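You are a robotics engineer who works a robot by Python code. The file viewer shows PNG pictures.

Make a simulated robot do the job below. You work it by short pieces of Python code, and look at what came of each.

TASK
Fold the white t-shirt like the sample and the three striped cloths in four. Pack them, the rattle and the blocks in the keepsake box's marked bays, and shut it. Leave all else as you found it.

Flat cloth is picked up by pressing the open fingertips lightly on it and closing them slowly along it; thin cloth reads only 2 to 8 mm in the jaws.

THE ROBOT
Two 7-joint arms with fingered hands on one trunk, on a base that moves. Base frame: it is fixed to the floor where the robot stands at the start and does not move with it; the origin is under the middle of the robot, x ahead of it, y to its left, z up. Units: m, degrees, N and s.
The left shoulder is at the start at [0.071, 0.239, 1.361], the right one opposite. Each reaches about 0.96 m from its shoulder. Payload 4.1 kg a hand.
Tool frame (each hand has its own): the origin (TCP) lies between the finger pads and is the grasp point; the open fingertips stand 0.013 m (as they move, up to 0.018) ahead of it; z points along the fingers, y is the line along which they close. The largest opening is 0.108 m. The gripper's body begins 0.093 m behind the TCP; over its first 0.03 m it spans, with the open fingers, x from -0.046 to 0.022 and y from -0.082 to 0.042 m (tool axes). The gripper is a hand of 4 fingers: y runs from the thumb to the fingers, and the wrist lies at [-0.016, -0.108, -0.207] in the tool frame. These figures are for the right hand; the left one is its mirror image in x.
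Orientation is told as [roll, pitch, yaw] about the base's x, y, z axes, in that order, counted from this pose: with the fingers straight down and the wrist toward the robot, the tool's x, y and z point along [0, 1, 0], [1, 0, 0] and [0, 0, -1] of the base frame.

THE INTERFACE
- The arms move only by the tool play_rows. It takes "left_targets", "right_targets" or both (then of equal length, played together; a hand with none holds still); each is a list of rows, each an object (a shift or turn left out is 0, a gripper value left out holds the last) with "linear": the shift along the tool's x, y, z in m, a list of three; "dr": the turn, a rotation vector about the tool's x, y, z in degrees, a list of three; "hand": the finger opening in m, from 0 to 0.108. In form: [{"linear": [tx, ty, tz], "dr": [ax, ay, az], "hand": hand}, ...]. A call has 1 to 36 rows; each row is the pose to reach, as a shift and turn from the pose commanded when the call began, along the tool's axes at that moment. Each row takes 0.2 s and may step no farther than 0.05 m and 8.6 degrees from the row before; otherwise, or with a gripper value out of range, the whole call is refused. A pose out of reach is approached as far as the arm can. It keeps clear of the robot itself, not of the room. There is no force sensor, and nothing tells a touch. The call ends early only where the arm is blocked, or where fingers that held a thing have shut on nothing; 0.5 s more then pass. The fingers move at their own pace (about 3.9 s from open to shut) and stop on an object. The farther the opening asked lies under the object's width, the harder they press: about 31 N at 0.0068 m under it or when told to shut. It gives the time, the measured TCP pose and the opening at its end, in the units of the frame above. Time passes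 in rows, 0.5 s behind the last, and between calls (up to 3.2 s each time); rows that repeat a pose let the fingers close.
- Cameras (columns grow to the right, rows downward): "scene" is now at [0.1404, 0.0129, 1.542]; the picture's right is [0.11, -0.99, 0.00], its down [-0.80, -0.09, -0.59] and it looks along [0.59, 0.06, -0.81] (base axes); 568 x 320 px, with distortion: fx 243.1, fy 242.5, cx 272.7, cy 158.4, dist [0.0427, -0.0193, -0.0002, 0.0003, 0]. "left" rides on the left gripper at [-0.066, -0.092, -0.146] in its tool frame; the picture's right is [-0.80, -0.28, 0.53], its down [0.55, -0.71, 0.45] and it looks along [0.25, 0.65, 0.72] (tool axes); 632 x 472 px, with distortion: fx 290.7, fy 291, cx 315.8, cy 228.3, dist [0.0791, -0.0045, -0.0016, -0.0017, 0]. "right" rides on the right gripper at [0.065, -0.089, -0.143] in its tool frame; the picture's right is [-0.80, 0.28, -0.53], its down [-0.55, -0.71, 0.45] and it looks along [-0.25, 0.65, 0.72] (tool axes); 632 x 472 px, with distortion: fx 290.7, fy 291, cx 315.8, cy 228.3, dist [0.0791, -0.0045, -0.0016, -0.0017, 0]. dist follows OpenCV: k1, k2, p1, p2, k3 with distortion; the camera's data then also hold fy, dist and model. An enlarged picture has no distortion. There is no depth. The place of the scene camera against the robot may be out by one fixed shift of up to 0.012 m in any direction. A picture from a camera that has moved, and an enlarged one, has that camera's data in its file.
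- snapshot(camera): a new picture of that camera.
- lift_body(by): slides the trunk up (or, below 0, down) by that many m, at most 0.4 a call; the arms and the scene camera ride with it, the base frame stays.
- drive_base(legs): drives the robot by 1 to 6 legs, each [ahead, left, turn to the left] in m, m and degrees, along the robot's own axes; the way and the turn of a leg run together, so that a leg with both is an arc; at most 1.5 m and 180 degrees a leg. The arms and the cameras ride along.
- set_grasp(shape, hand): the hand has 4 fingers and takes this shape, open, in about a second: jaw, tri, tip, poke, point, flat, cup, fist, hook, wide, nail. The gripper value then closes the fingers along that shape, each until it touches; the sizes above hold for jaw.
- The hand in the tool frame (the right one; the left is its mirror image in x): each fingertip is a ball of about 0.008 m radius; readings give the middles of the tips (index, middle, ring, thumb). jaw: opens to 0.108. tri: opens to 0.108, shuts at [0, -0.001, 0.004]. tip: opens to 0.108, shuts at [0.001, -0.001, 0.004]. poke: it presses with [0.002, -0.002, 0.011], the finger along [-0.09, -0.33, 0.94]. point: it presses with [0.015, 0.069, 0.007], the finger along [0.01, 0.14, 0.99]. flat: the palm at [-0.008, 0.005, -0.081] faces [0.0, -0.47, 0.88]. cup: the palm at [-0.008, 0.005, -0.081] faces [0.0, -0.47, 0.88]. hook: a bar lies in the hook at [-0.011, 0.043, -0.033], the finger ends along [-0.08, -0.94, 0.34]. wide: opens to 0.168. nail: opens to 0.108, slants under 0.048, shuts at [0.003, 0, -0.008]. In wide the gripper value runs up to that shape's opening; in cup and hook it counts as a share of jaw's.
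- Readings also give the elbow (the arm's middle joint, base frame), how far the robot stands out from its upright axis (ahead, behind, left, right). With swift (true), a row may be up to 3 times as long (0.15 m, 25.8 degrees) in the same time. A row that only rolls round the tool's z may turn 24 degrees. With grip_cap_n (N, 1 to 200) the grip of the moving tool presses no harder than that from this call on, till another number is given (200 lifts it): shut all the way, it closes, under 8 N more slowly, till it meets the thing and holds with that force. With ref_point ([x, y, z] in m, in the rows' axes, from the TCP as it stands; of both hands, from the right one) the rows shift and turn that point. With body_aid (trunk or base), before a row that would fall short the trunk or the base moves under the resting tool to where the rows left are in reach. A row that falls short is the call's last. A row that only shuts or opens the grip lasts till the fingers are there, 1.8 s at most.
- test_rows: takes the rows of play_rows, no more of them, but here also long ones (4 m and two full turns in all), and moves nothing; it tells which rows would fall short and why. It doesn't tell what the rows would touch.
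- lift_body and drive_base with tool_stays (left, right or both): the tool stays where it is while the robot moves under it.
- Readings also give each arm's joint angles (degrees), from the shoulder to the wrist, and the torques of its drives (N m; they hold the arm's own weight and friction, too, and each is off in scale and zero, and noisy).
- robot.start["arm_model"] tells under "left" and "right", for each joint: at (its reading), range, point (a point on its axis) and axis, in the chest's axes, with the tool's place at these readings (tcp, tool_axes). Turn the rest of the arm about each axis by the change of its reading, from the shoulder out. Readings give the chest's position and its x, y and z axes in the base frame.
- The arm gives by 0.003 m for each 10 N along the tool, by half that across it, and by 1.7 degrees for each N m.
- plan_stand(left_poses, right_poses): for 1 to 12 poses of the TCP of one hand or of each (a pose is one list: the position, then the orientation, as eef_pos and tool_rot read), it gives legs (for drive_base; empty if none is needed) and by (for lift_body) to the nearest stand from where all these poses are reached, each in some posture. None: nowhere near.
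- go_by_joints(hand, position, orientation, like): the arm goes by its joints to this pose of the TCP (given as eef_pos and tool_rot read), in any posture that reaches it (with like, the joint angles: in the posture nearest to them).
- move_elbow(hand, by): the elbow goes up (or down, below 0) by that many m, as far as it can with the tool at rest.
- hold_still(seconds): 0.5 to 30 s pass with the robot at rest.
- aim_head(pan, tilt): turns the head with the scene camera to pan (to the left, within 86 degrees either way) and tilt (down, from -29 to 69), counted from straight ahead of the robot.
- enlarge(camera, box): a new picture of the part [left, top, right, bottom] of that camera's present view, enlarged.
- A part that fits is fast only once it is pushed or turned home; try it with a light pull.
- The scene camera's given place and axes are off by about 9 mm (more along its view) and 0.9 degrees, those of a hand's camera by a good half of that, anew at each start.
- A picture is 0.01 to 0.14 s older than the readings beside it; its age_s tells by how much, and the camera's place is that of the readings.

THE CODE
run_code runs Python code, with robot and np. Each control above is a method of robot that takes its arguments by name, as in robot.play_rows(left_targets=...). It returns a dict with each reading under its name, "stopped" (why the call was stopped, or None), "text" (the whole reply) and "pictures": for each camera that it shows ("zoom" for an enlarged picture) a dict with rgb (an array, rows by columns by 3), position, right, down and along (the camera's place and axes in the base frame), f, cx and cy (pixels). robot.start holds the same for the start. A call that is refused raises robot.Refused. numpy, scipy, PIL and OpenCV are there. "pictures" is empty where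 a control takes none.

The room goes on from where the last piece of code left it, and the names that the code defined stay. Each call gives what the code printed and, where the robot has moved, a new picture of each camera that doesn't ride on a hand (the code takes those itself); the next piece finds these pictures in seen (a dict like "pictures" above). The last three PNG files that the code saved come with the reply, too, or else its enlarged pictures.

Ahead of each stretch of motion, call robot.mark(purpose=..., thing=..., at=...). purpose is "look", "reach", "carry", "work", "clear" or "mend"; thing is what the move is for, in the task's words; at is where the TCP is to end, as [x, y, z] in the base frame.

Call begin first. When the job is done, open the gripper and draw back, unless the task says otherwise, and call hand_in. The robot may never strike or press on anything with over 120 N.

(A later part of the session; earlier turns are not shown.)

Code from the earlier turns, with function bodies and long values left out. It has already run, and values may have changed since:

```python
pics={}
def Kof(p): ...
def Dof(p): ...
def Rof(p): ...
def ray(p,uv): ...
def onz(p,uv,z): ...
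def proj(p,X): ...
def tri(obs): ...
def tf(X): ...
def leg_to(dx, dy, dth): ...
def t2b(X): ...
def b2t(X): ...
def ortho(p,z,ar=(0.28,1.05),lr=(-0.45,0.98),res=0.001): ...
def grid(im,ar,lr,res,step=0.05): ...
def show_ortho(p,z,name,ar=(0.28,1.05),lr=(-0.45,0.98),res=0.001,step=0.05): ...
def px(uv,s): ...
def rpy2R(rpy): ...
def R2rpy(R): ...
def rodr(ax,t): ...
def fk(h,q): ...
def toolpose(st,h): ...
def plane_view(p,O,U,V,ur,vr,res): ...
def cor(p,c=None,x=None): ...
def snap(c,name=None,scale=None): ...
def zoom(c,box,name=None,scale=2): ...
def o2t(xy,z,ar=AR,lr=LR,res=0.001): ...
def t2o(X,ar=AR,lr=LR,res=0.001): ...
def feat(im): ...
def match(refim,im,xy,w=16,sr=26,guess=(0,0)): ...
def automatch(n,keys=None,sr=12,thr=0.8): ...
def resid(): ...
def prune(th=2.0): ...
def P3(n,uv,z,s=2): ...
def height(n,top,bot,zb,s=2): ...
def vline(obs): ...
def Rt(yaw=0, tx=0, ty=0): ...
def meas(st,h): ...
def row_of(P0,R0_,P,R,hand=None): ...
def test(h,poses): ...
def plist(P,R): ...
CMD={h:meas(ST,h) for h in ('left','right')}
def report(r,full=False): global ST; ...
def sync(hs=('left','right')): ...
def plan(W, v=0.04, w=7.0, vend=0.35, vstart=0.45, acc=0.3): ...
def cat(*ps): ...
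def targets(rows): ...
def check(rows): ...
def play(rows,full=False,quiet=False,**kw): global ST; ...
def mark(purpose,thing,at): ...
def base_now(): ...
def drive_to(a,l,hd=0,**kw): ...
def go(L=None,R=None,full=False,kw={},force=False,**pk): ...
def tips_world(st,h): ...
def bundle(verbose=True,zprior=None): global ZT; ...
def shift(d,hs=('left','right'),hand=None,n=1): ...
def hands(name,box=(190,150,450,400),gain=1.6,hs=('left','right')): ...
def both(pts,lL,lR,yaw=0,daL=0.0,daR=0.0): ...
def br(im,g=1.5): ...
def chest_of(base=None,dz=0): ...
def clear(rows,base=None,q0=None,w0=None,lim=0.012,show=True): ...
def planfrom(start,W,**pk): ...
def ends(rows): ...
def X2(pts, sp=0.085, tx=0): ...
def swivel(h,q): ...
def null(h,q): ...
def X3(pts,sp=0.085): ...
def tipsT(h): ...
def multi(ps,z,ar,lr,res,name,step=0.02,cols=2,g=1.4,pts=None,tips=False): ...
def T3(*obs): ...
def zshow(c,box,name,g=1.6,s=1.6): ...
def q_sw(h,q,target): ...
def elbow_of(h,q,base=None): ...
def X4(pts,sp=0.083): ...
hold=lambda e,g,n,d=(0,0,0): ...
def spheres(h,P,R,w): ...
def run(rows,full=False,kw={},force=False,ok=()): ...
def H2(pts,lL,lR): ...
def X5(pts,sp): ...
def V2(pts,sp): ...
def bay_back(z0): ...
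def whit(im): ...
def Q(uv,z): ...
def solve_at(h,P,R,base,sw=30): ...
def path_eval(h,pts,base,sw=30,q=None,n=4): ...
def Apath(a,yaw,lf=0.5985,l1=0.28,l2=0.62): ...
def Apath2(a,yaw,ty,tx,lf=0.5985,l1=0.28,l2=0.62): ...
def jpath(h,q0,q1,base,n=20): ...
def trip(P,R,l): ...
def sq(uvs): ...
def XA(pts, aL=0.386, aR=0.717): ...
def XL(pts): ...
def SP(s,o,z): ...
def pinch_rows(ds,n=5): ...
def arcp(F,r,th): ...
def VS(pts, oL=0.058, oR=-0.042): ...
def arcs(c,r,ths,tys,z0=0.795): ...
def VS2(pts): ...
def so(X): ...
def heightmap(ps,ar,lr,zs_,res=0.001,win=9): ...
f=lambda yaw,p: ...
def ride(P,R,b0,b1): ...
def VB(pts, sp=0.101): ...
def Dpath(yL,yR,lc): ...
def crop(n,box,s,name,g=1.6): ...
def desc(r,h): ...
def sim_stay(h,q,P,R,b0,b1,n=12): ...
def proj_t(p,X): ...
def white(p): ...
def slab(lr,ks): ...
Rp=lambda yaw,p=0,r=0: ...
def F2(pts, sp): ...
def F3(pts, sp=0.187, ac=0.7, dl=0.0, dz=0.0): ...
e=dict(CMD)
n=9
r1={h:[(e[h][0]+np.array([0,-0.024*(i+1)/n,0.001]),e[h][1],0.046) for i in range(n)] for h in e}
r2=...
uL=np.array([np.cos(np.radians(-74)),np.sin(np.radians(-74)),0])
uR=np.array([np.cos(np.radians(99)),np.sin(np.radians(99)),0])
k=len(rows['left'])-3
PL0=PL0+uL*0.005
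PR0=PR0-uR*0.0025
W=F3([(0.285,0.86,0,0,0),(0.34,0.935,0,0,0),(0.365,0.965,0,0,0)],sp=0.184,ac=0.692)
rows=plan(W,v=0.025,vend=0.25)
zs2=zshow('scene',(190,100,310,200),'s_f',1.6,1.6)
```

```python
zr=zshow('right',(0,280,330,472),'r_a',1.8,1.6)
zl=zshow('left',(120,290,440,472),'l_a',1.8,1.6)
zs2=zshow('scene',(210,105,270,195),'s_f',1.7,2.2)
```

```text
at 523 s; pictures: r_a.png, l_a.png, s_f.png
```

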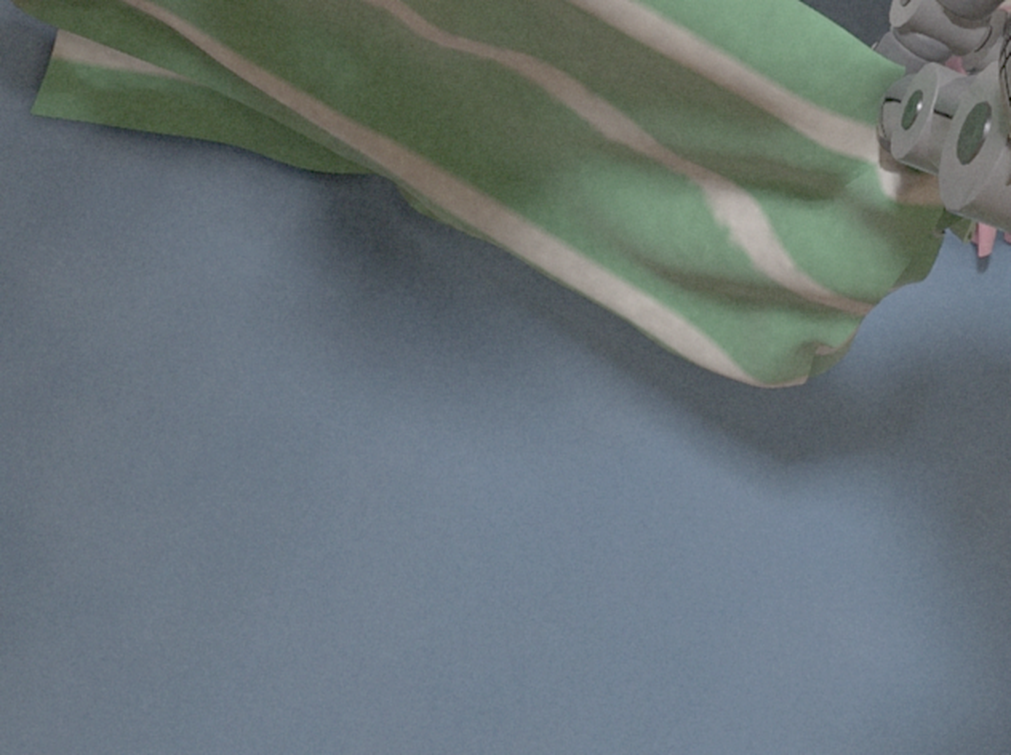

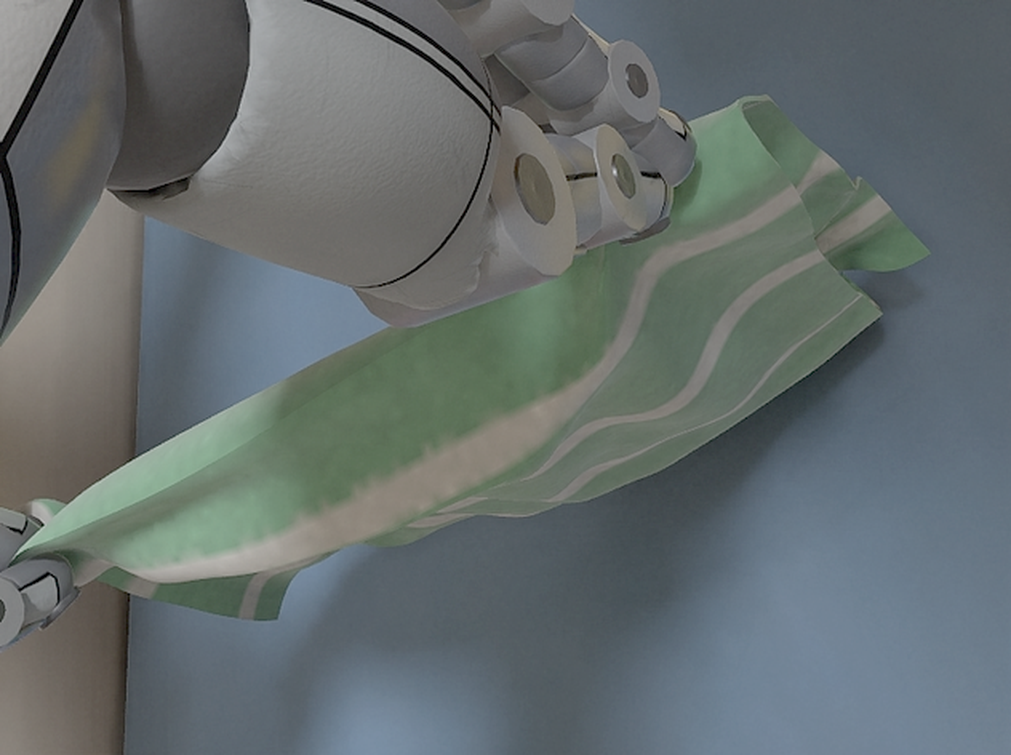

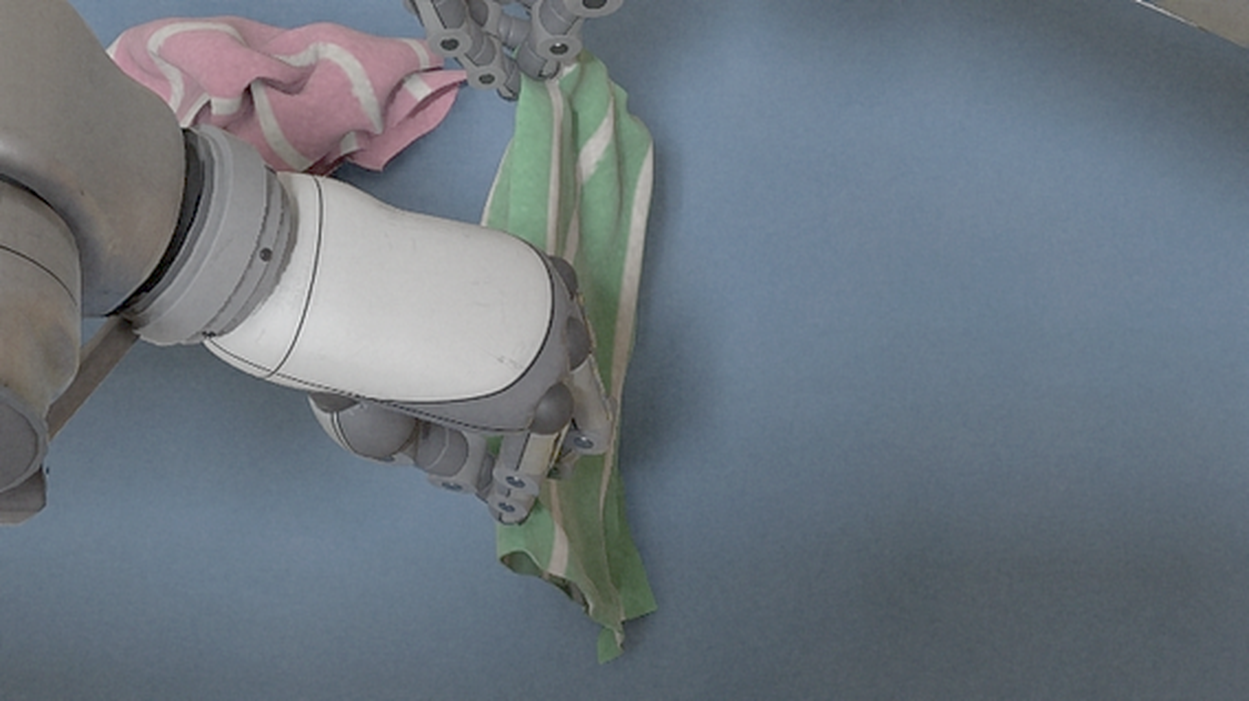

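```python
W=F3([(0.395,0.982,0,0,0),(0.405,0.975,0,0,0),(0.385,0.95,0,0,0),(0.345,0.915,0,0,0),(0.275,0.865,5,0,0),(0.215,0.818,14,0,0),(0.195,0.801,18,0,0)],sp=0.184,ac=0.692)
rows=plan(W,v=0.022,vend=0.3); print(len(rows['left'])); clear(rows,lim=0.04)
mark('mend','green striped cloth',(0.692,0.195,0.801))
run(rows,full=True)
hands('h_c',box=(0,150,632,472))
zs2=zshow('scene',(200,110,330,210),'s_f',1.6,1.6)
multi([zs2,pics['h_cl'],pics['h_cr']],0.783,(0.54,0.86),(0.12,0.44),0.0006,'g_o',step=0.02,cols=3)
```

```text
17
left ik worst [ 0.     0.014 16.   ] q end [ 34.  21. -84.  96.  37. -59.  -5.] elbow end [0.51 0.54 1.13] l range [0.54 0.79]
right ik worst [0.    0.006 0.   ] q end [ 34.  18. -45.  58.  96. -53. -84.] elbow end [ 0.53 -0.09  1.13] l range [-0.1   0.02]
close: {('left', 'table'): (0.02, 16, 7), ('right', 'table'): (0.019, 16, 13)}
close {}
L [0.6006 0.1942 0.7998] err mm [ 0.6 -0.8 -1.2] deg [-0.1  0.2 -0. ] w 0.0 elbow [0.51 0.54 1.13]
   q [33.8, 20.7, -83.7, 95.7, 36.5, -59.2, -4.7] tau [14.6, -1.63, 5.55, 6.03, -0.83, 0.46, 0.03] 
   tips [[-0.0101, 0.0008, 0.0045], [0.0078, 0.0034, 0.005], [0.0291, -0.0001, 0.0006], [-0.0024, -0.0037, 0.0016]]
R [0.7846 0.1938 0.8003] err mm [ 0.6 -1.2 -0.7] deg [-0.1 -0.   0.1] w 0.0 elbow [ 0.52 -0.09  1.13]
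   q [33.4, 17.7, -43.8, 58.6, 95.1, -53.7, -84.3] tau [20.48, 3.85, 4.56, 6.19, 0.4, 0.15, 0.05] 
   tips [[0.0091, 0.0107, 0.0045], [-0.0103, 0.0063, 0.0036], [-0.0276, 0.0024, 0.0007], [0.0031, 0.0007, 0.0001]]
base [0.207 0.223] -0.1 chest z 1.4275 out [0.63, 0.29, 0.39, 0.4] t 527.4
at 528 s; pictures: scene, h_c.png, s_f.png, g_o.png
```

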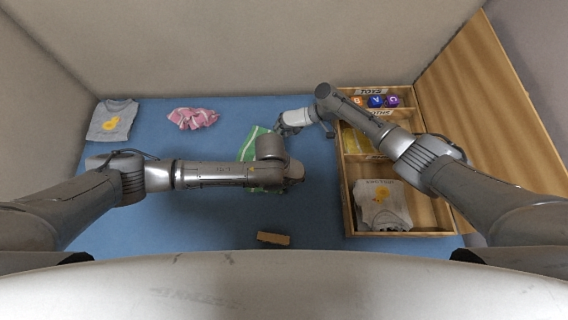

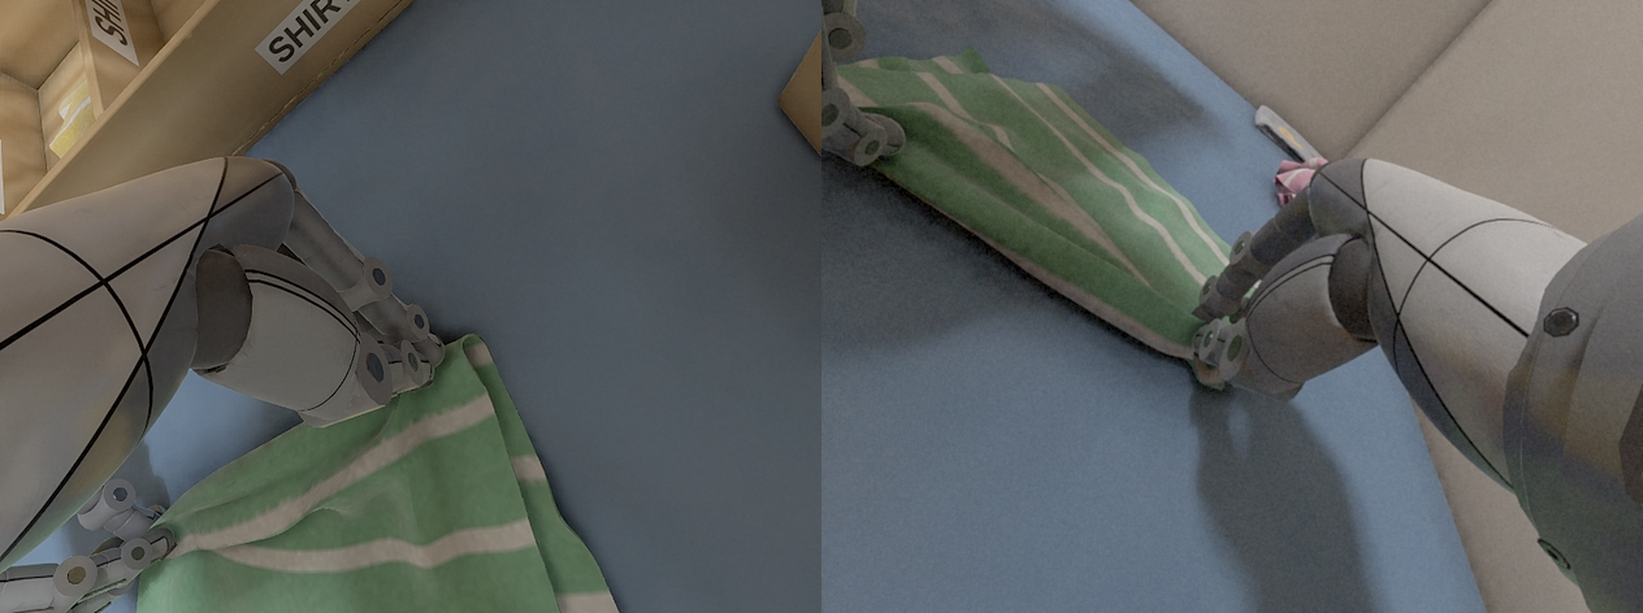

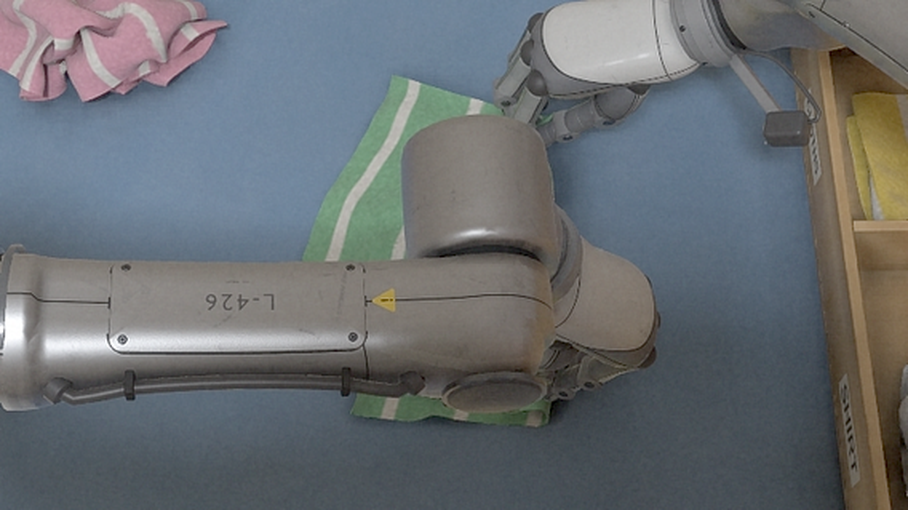

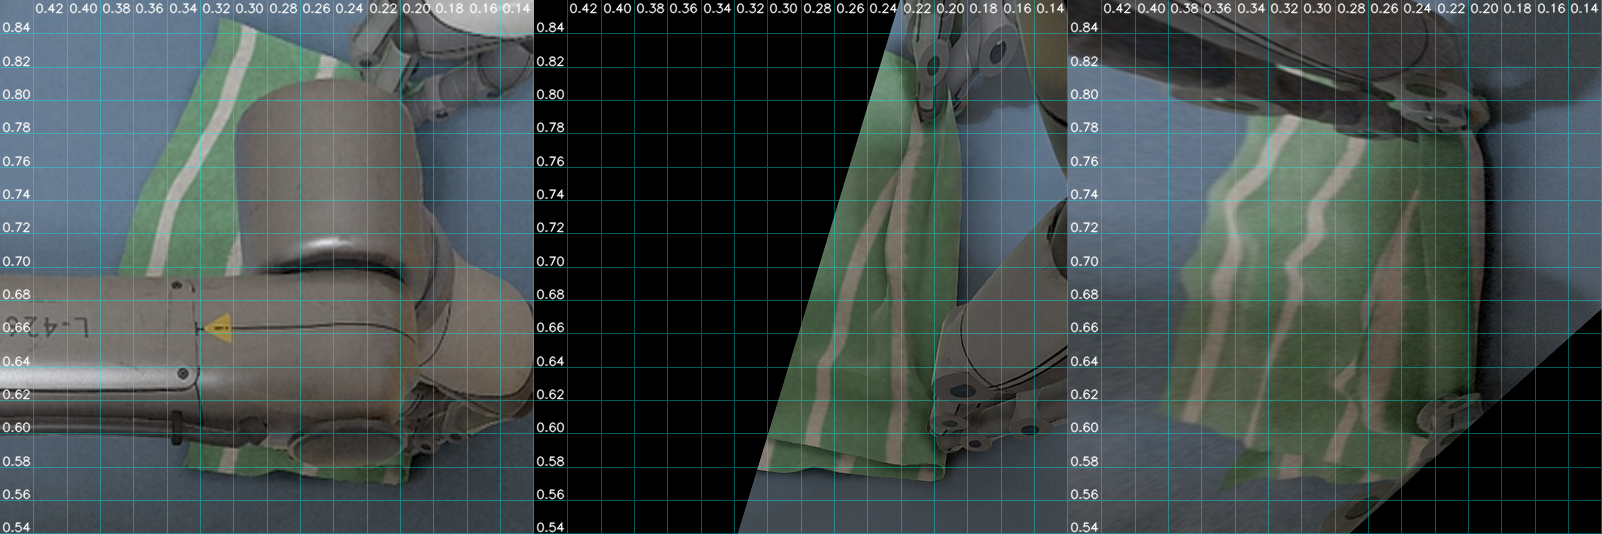

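```python
RLn=Rp(-90,0,-4); eR=CMD['right']
r1=plan({'left':[((0.602,0.196,0.798),RLn,0)],'right':[(eR[0]+[-0.003,0.004,0],Rp(90,0,10),0)]},v=0.01,w=6)
e=ends(r1); n=9
r2={'left':[(e['left'][0]+np.array([0.001,0.0225*(i+1)/n,0]),RLn,0.045) for i in range(n)],'right':hold({'right':e['right']},0,n)['right']}
e=ends(r2); r3=hold(e,None,2); r3['left']=[(e['left'][0]+[0,0,-0.0048*(i+1)/2],RLn,0.045) for i in range(2)]
mark('mend','green striped cloth',(0.603,0.24,0.795))
run(cat(r1,r2,r3),full=True)
zl=zshow('left',(230,200,430,400),'l_a',1.8,1.6)
zr=zshow('right',(0,130,200,300),'r_a',1.8,1.3)
```

```text
close {}
L [0.6034 0.2185 0.795 ] err mm [0.4 0.  1.8] deg [ 0.5 -0.1  0.1] w 0.0444 elbow [0.48 0.62 1.14]
   q [29.4, 31.8, -81.1, 98.3, 48.1, -32.9, -20.2] tau [11.68, 3.09, 3.94, 4.68, -0.69, 0.28, -0.05] 
   tips [[-0.0091, 0.0302, 0.0053], [0.0101, 0.0312, 0.0046], [0.0275, 0.0304, -0.0002], [0.0022, -0.0304, 0.0025]]
R [0.7811 0.1983 0.8008] err mm [ 0.1 -0.7 -0.2] deg [-0.3 -0.1 -0.1] w 0.0 elbow [ 0.53 -0.1   1.14]
   q [34.8, 19.4, -51.5, 65.0, 86.2, -49.7, -70.7] tau [20.56, 2.51, 5.41, 5.44, 0.16, 0.25, -0.01] 
   tips [[0.011, 0.0099, 0.0048], [-0.0081, 0.0069, 0.005], [-0.0269, 0.0007, 0.0015], [0.0031, 0.0007, 0.0001]]
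base [0.207 0.223] -0.1 chest z 1.4271 out [0.64, 0.29, 0.46, 0.4] t 532.2
at 532 s; pictures: scene, l_a.png, r_a.png
```

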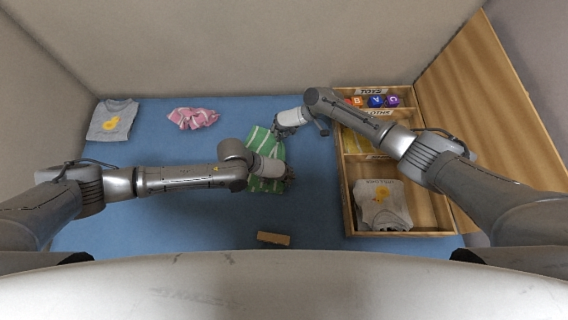

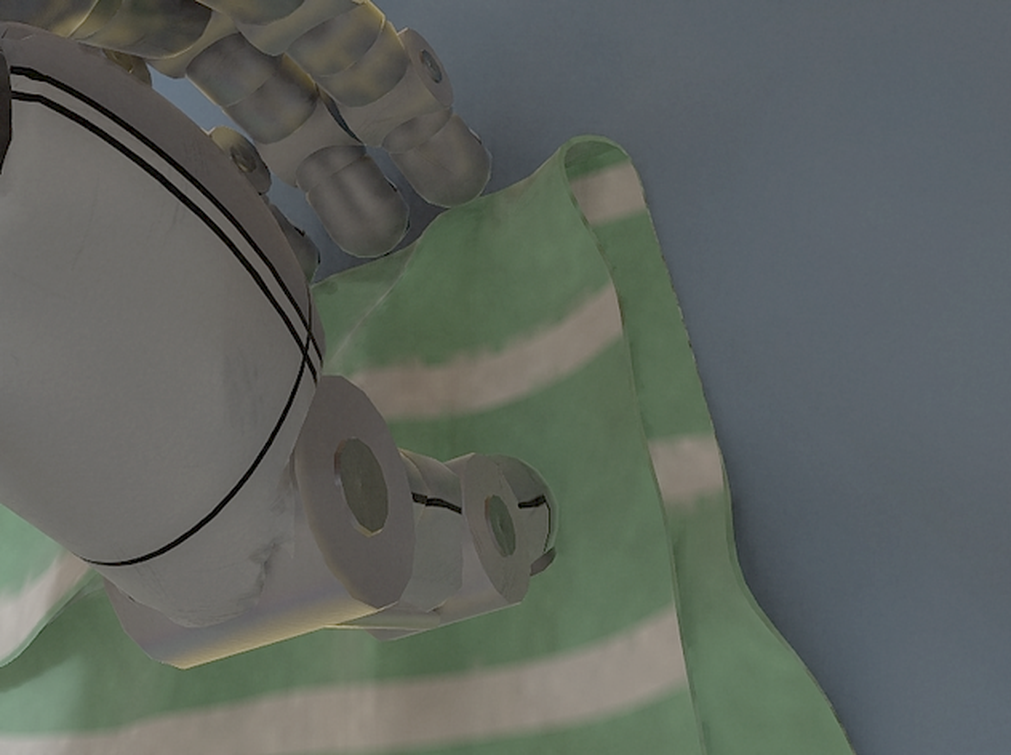

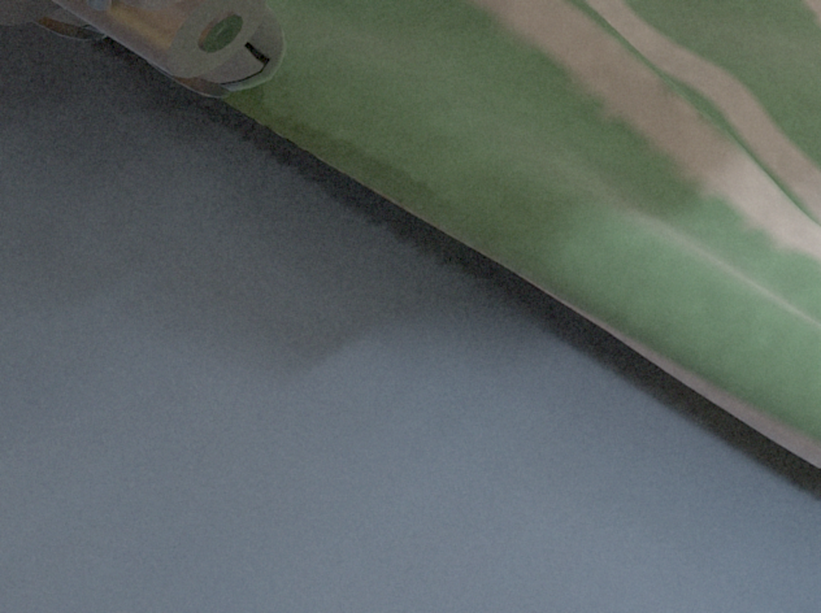

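```python
multi([zl],0.784,(0.56,0.66),(0.17,0.30),0.00015,'g_o',step=0.01,cols=1,tips=True)
print(np.round(tipsT('left'),4))
```

```text
[[0.5943 0.1881 0.7916]
 [0.6135 0.1871 0.7923]
 [0.6309 0.1881 0.797 ]
 [0.6057 0.2487 0.7906]]
at 532 s; pictures: g_o.png
```

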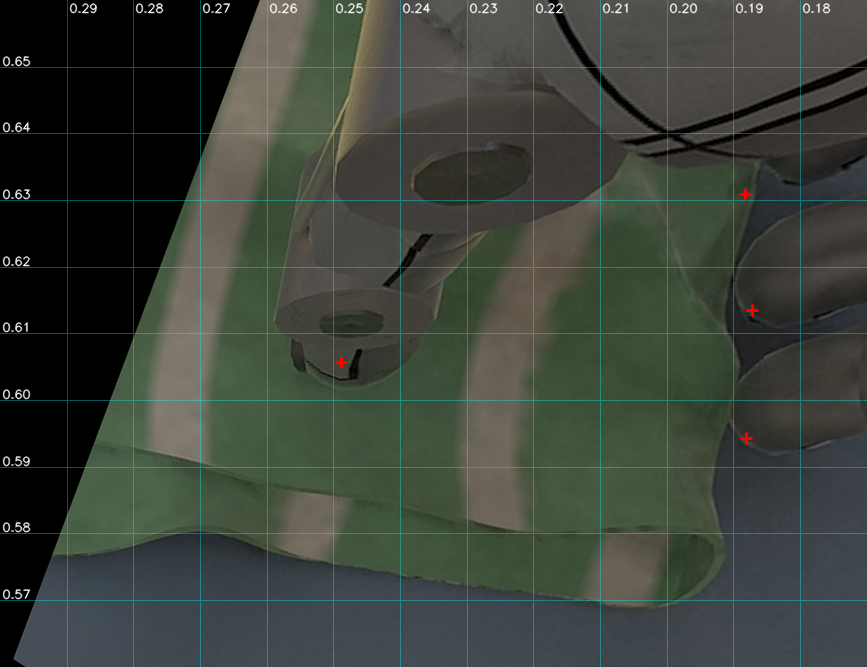

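```python
P=CMD['left'][0]; eR=CMD['right']; RLm=Rp(-90,0,-3.5)
L=[(P+[0,0.002,0.004],RLm,0.056),(P+[0,0.004,0.005],RLm,0.056),(P+[0,0.0055,0.004],RLm,0.056),(P+[0,0.0055,0.0008],RLm,0.056),(P+[0,0.0055,0.0005],RLm,0.056)]
n=10
L+=[(P+[0,0.0055+0.028*(i+1)/n,0.0005+0.003*max(0,(i-3)/6)],RLm,0) for i in range(n)]
L+=[L[-1]]
rows={'left':L,'right':[(eR[0]+[0,0.012*min(1,max(0,i-5)/10),0],eR[1],0) for i in range(len(L))]}
run(rows,full=True)
zl=zshow('left',(230,200,430,400),'l_a',1.8,1.6)
```

```text
close {}
L [0.6031 0.2525 0.7965] err mm [ 0.1  0.5 -0.2] deg [-0.  -0.1  0. ] w 0.0 elbow [0.48 0.64 1.15]
   q [29.5, 36.2, -81.7, 100.6, 50.6, -31.1, -22.4] tau [11.76, 3.27, 4.94, 5.6, -0.84, 0.67, 0.03] 
   tips [[-0.0108, -0.0007, 0.0029], [0.0075, 0.0043, 0.0055], [0.0278, -0.0005, 0.001], [-0.0001, -0.0136, 0.0044]]
R [0.7816 0.2101 0.801 ] err mm [ 0.6 -0.9  0. ] deg [-0.3  0.  -0.1] w 0.0 elbow [ 0.53 -0.09  1.14]
   q [35.2, 18.3, -51.9, 64.4, 85.4, -49.3, -69.8] tau [20.07, 2.04, 5.38, 5.48, 0.12, 0.34, -0.01] 
   tips [[0.011, 0.0099, 0.0048], [-0.0081, 0.0069, 0.005], [-0.0269, 0.0007, 0.0015], [0.0031, 0.0007, 0.0001]]
base [0.207 0.223] -0.1 chest z 1.4271 out [0.64, 0.29, 0.49, 0.4] t 535.9
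at 536 s; pictures: scene, l_a.png
```

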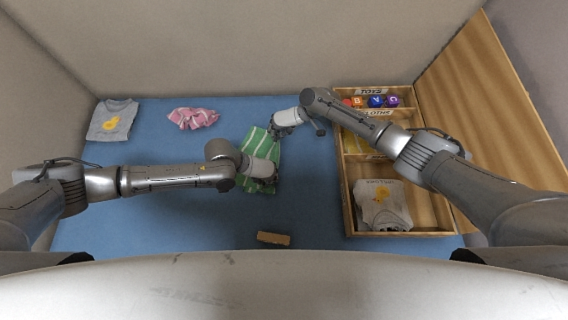

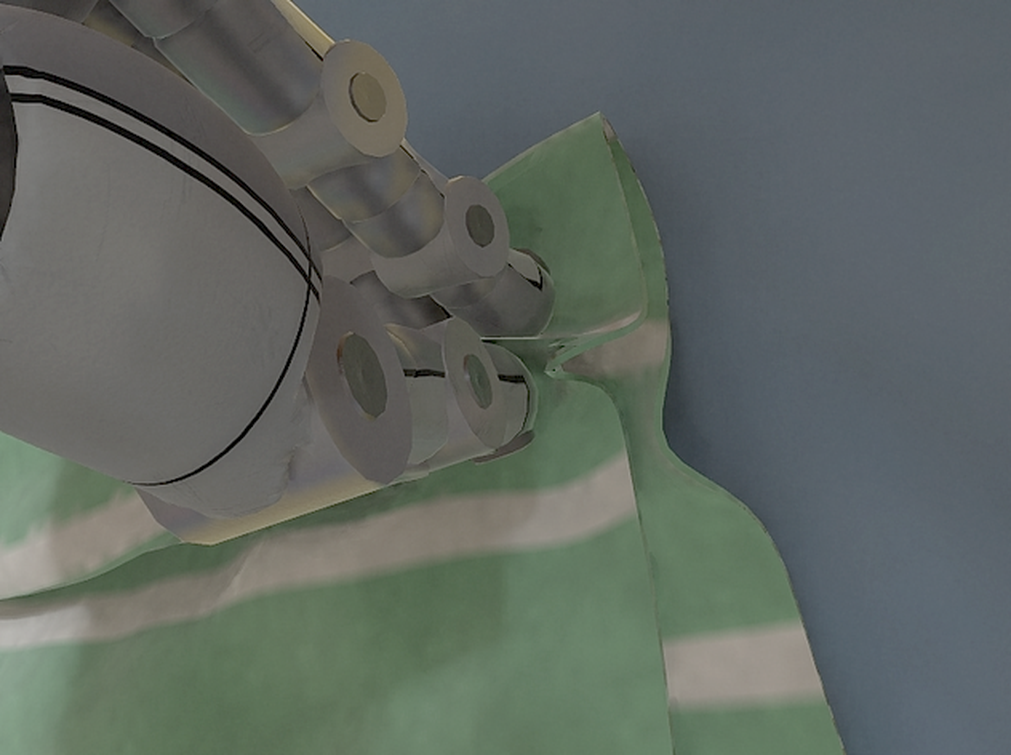

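```python
zl=zshow('left',(300,255,380,345),'l_b',1.9,1.6)
multi([pics['l_a']],0.782,(0.56,0.66),(0.18,0.31),0.00015,'g_o',step=0.01,cols=1,tips=True)
print(np.round(tipsT('left'),4))
```

```text
[[0.5923 0.253  0.7936]
 [0.6106 0.2478 0.7913]
 [0.6309 0.2529 0.7954]
 [0.603  0.2658 0.7913]]
at 536 s; pictures: l_b.png, g_o.png
```

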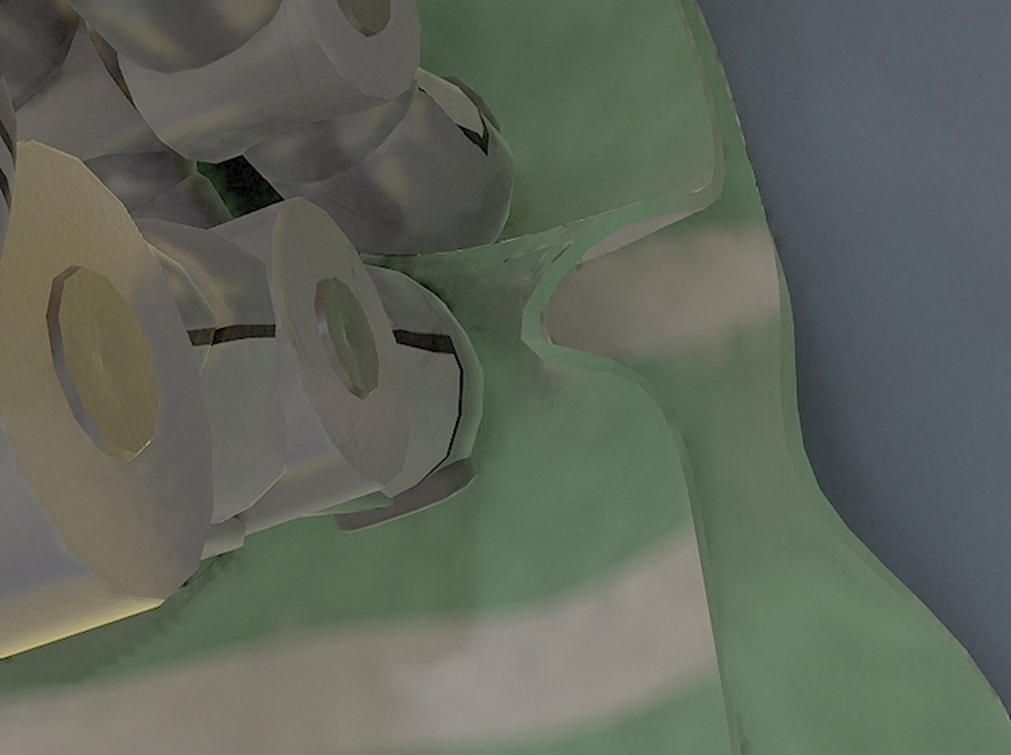

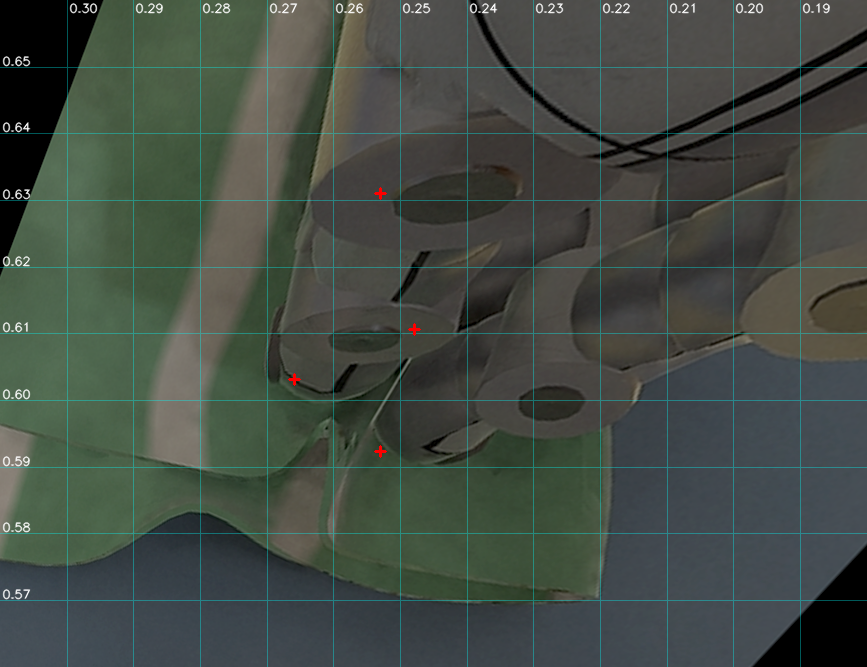

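```python
P=CMD['left'][0]; eR=CMD['right']
W={'left':[(P+[0,-0.008,0.022],Rp(-90,0,3),0),(P+[0,-0.04,0.028],Rp(-90,0,10)),(P+[0,-0.064,0.008],Rp(-90,0,16))],
   'right':[(eR[0]+[0,-0.001,0.002],eR[1],0),(eR[0]+[0.002,-0.004,0.003],eR[1]),(eR[0]+[0.003,-0.006,0.001],eR[1])]}
rows=plan(W,v=0.012,vend=0.4); run(rows,full=True)
hands('h_c',box=(0,150,632,472))
zs2=zshow('scene',(200,110,330,210),'s_f',1.6,1.6)
multi([zs2,pics['h_cl'],pics['h_cr']],0.782,(0.54,0.86),(0.12,0.44),0.0006,'g_o',step=0.02,cols=3)
```

```text
close {}
L [0.6033 0.1872 0.8037] err mm [ 0.3 -0.8 -1. ] deg [-0.3 -0.   0. ] w 0.0 elbow [0.51 0.55 1.13]
   q [34.2, 21.0, -83.5, 96.0, 37.5, -57.1, -5.0] tau [13.79, 0.06, 5.28, 6.65, -0.95, 0.53, 0.07] 
   tips [[-0.0096, 0.0021, 0.0046], [0.0109, 0.0004, 0.0035], [0.0278, -0.0005, 0.001], [-0.0013, -0.0103, 0.0028]]
R [0.7844 0.2038 0.8016] err mm [ 0.4 -1.2 -0.4] deg [-0.3  0.  -0.1] w 0.0 elbow [ 0.53 -0.09  1.14]
   q [35.3, 18.7, -51.5, 64.2, 85.9, -49.7, -70.5] tau [20.77, 2.27, 5.62, 5.72, 0.15, 0.31, 0.02] 
   tips [[0.011, 0.0099, 0.0048], [-0.0081, 0.0069, 0.005], [-0.0269, 0.0007, 0.0015], [0.0031, 0.0007, 0.0001]]
base [0.207 0.223] -0.1 chest z 1.427 out [0.64, 0.29, 0.39, 0.4] t 538.9
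at 539 s; pictures: scene, h_c.png, s_f.png, g_o.png
```

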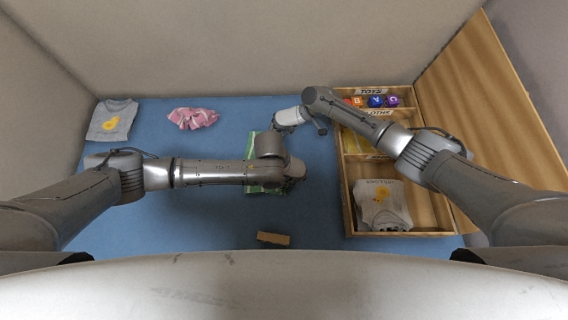

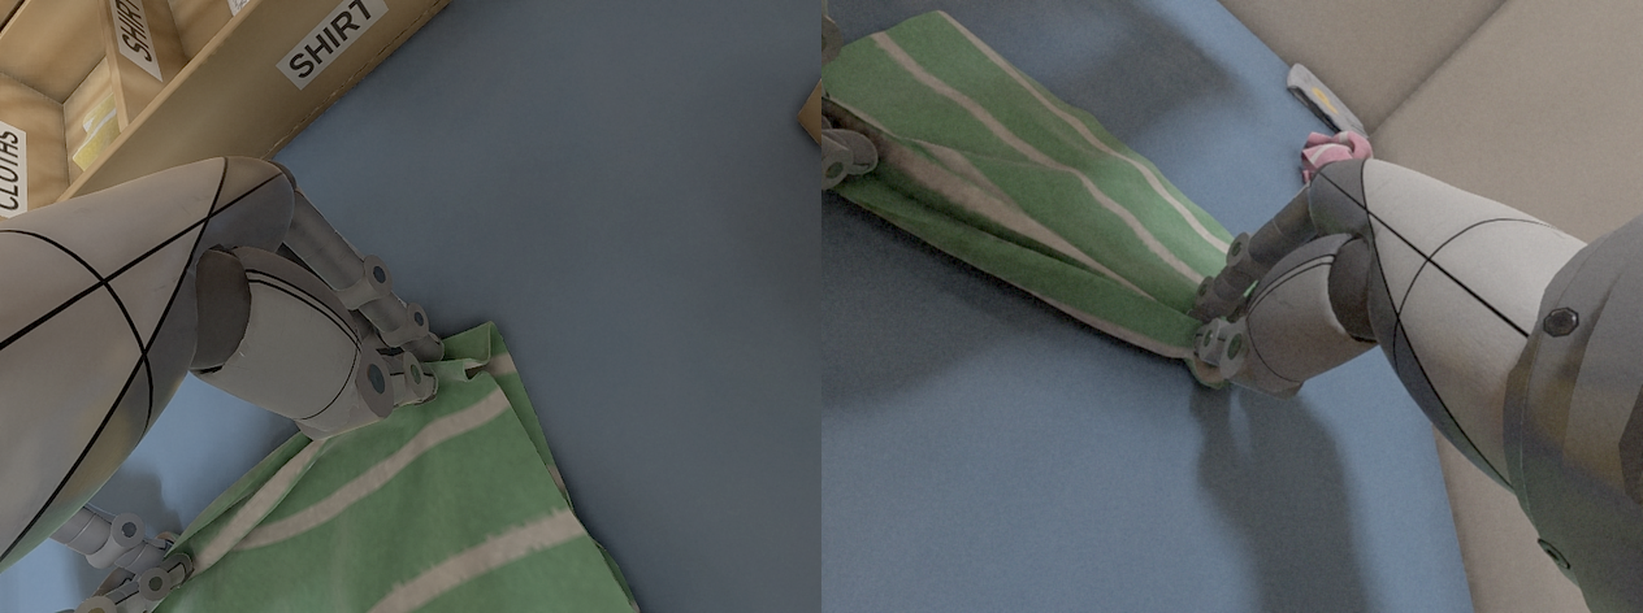

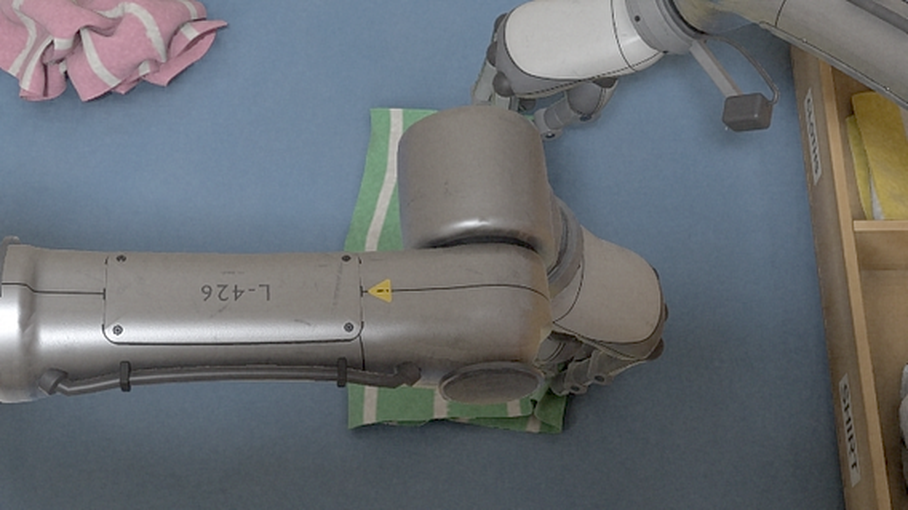

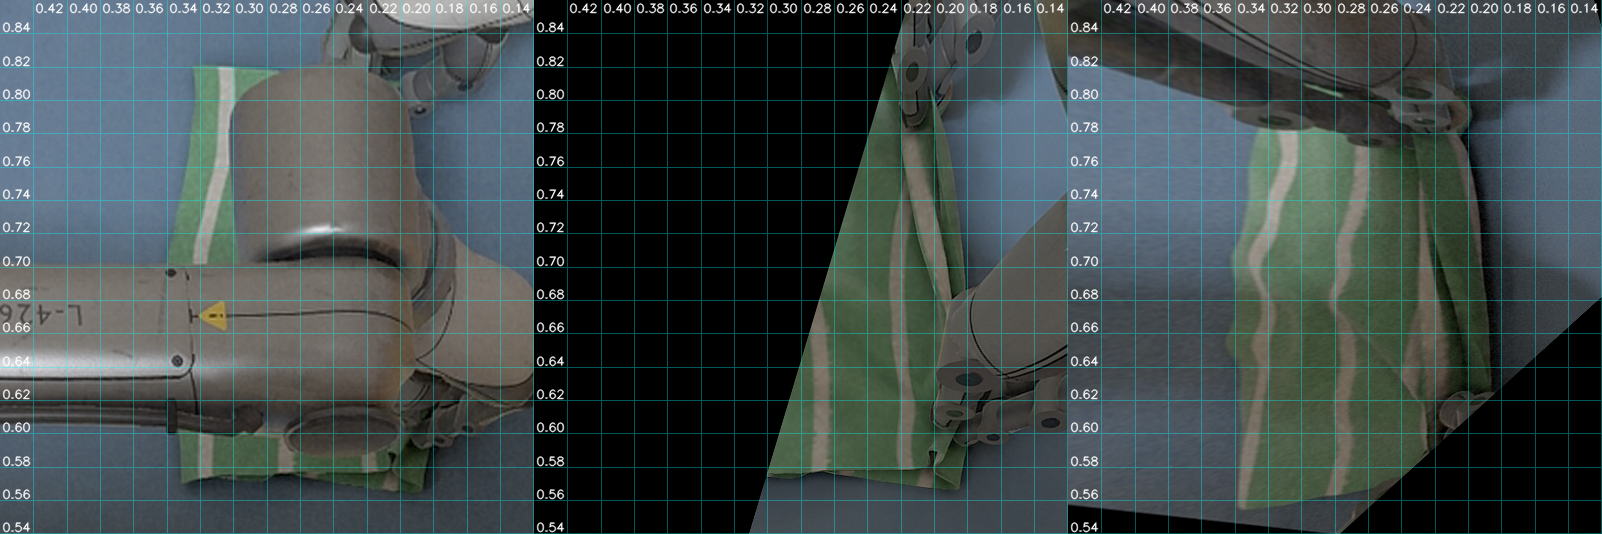

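```python
e=dict(CMD)
r1={h:[(e[h][0]+np.array([0,-0.012,0.007])*(i+1)/7,e[h][1],0.036) for i in range(7)] for h in e}
r2=planfrom(ends(r1),{'left':[((0.605,0.178,0.845),Rp(-85,0,8),0.036),((0.64,0.29,0.875),Rt(-45))],'right':[((0.785,0.185,0.845),Rp(85,0,5),0.036),((0.745,0.15,0.875),Rt(45))]},v=0.03)
rows=cat(r1,r2); clear(rows,lim=0.03)
mark('clear','green striped cloth',(0.64,0.29,0.875))
run(rows)
hands('h_c',box=(0,150,632,472))
zs2=zshow('scene',(210,110,330,210),'s_f',1.6,1.6)
multi([zs2,pics['h_cl'],pics['h_cr']],0.783,(0.54,0.86),(0.08,0.40),0.0006,'g_o',step=0.02,cols=3)
```

```text
left ik worst [ 0.     0.009 16.   ] q end [ 10.  34. -60. 114.  10. -54.  25.] elbow end [0.37 0.64 1.1 ] l range [0.54 0.64]
right ik worst [0.    0.003 9.   ] q end [ 16.  24. -48. 101.  23. -56.   9.] elbow end [ 0.42 -0.15  1.09] l range [-0.16 -0.09]
close: {('left', 'table'): (0.025, 0, 7), ('right', 'table'): (0.023, 0, 13)}
close {}
L [0.6402 0.2896 0.8745] err mm [ 0.2 -0.4 -0.5] deg [-0.2 -0.   0. ] w 0.0371 elbow [0.36 0.64 1.1 ]
R [0.7451 0.149  0.8746] err mm [ 0.1 -1.  -0.4] deg [0.1 0.1 0.2] w 0.038 elbow [ 0.41 -0.15  1.09]
base [0.207 0.223] -0.1 chest z 1.4278 out [0.61, 0.29, 0.5, 0.44] t 542.8
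at 543 s; pictures: scene, h_c.png, s_f.png, g_o.png
```

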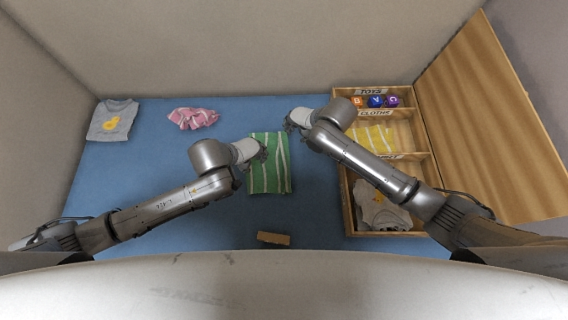

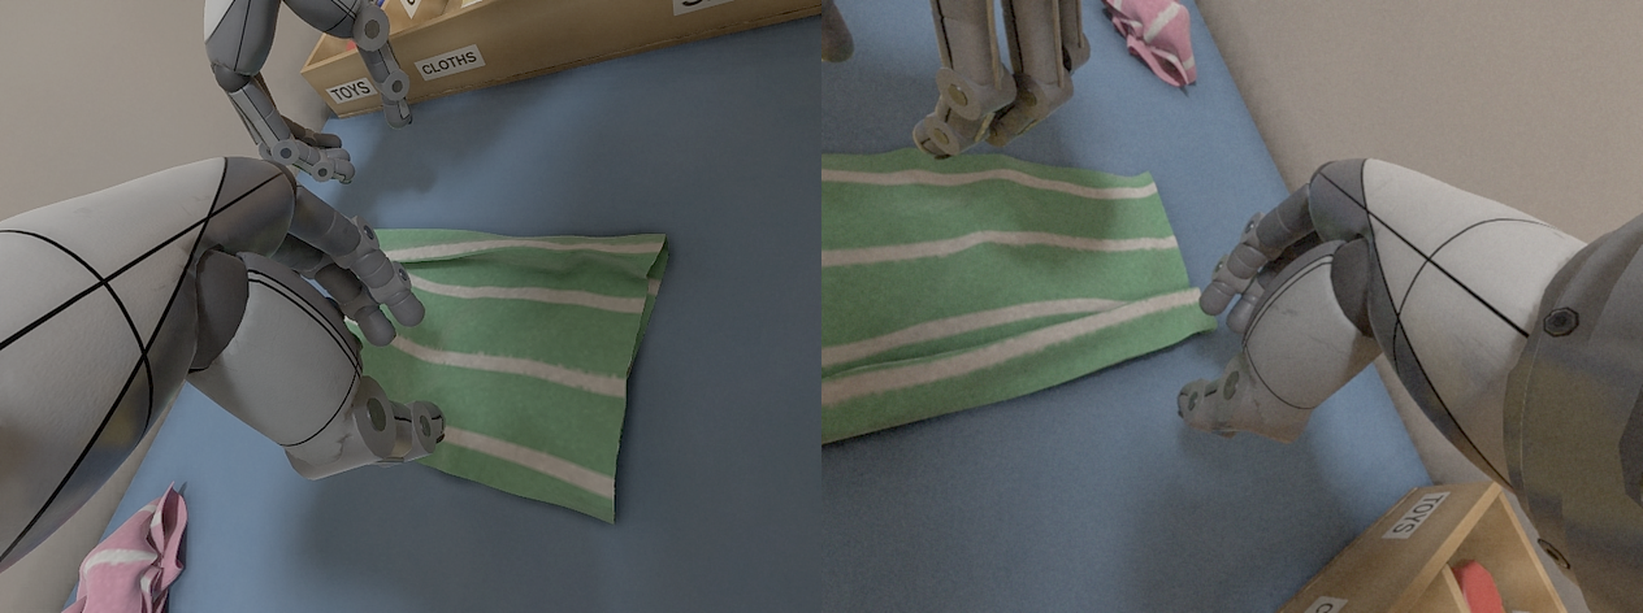

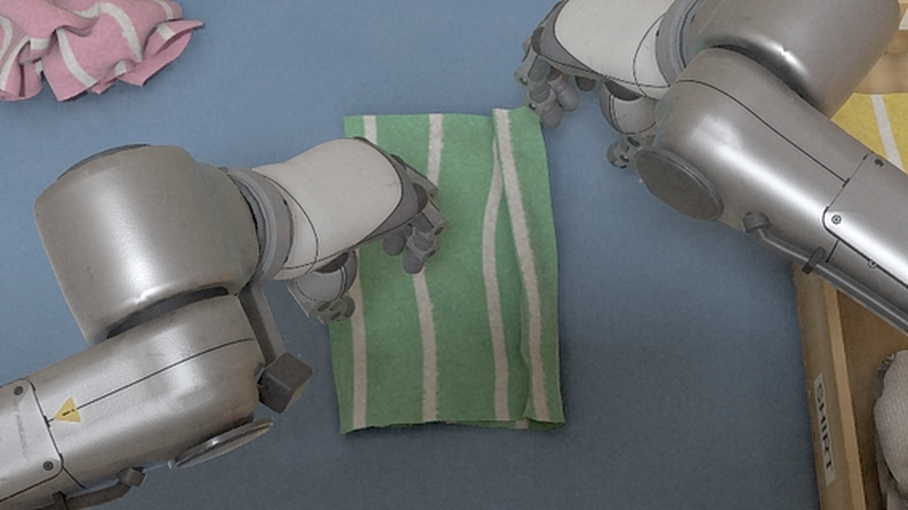

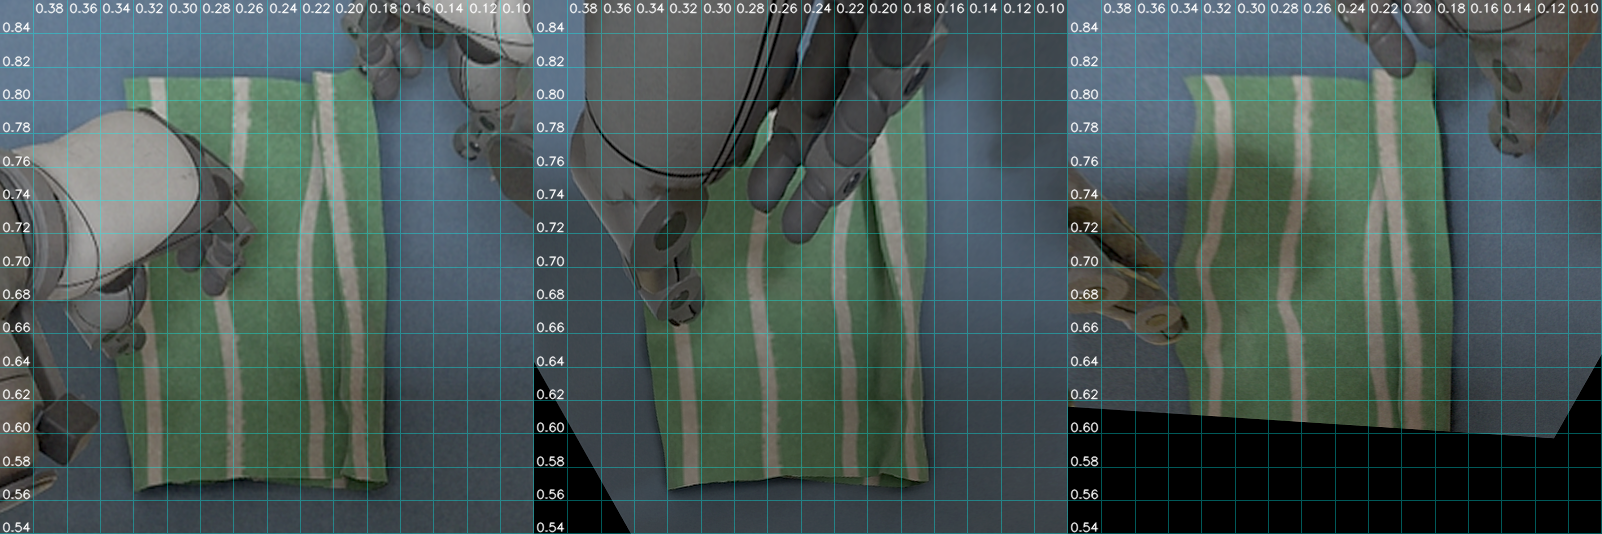

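```python
PL0=np.array([0.693,0.307,0.7912]); RL0=Rt(-20)
Rs=Rp(20,0,0)
W={'left':[(PL0+[-0.006,-0.002,0.035],Rt(-24),0.036),(PL0+[0,0,0.012],RL0),(PL0,RL0)],
   'right':[((0.775,0.215,0.845),Rp(35,0,10),0.036),((0.78,0.232,0.812),Rp(25,0,12)),((0.78,0.232,0.7965),Rp(25,0,12))]}
r1=plan(W,v=0.025,vend=0.3); e=ends(r1)
r2=planfrom({'right':e['right']},{'right':[((0.78,0.19,0.7965),Rp(22,0,6),0.036),((0.78,0.135,0.796),Rp(20,0,0)),((0.765,0.13,0.815),Rt(20)),((0.70,0.17,0.828),Rt(20))]},v=0.018)
r2['left']=hold({'left':e['left']},0.036,len(r2['right']))['left']
rows=cat(r1,r2); print(check(rows)); clear(rows,lim=0.03)
P,R=e['right']; print(np.round(spheres('right',P,R,0.036)[0][:4],4))
```

```text
(22, ['every row is in reach'])
left ik worst [0.    0.006 7.   ] q end [  5.  19. -50.  91.  -7. -49.  40.] elbow end [0.33 0.56 1.06] l range [0.56 0.64]
right ik worst [0.    0.005 0.   ] q end [  1.   6. -39.  94.  -9. -56.  24.] elbow end [ 0.31 -0.04  1.05] l range [-0.14 -0.02]
close: {('left', 'table'): (0.015, 7, 13), ('right', 'table'): (0.017, 7, 13)}
[[0.7998 0.2516 0.7966]
 [0.8078 0.2347 0.793 ]
 [0.8154 0.2179 0.7935]
 [0.7564 0.2219 0.7913]]
at 543 s; pictures: scene
```

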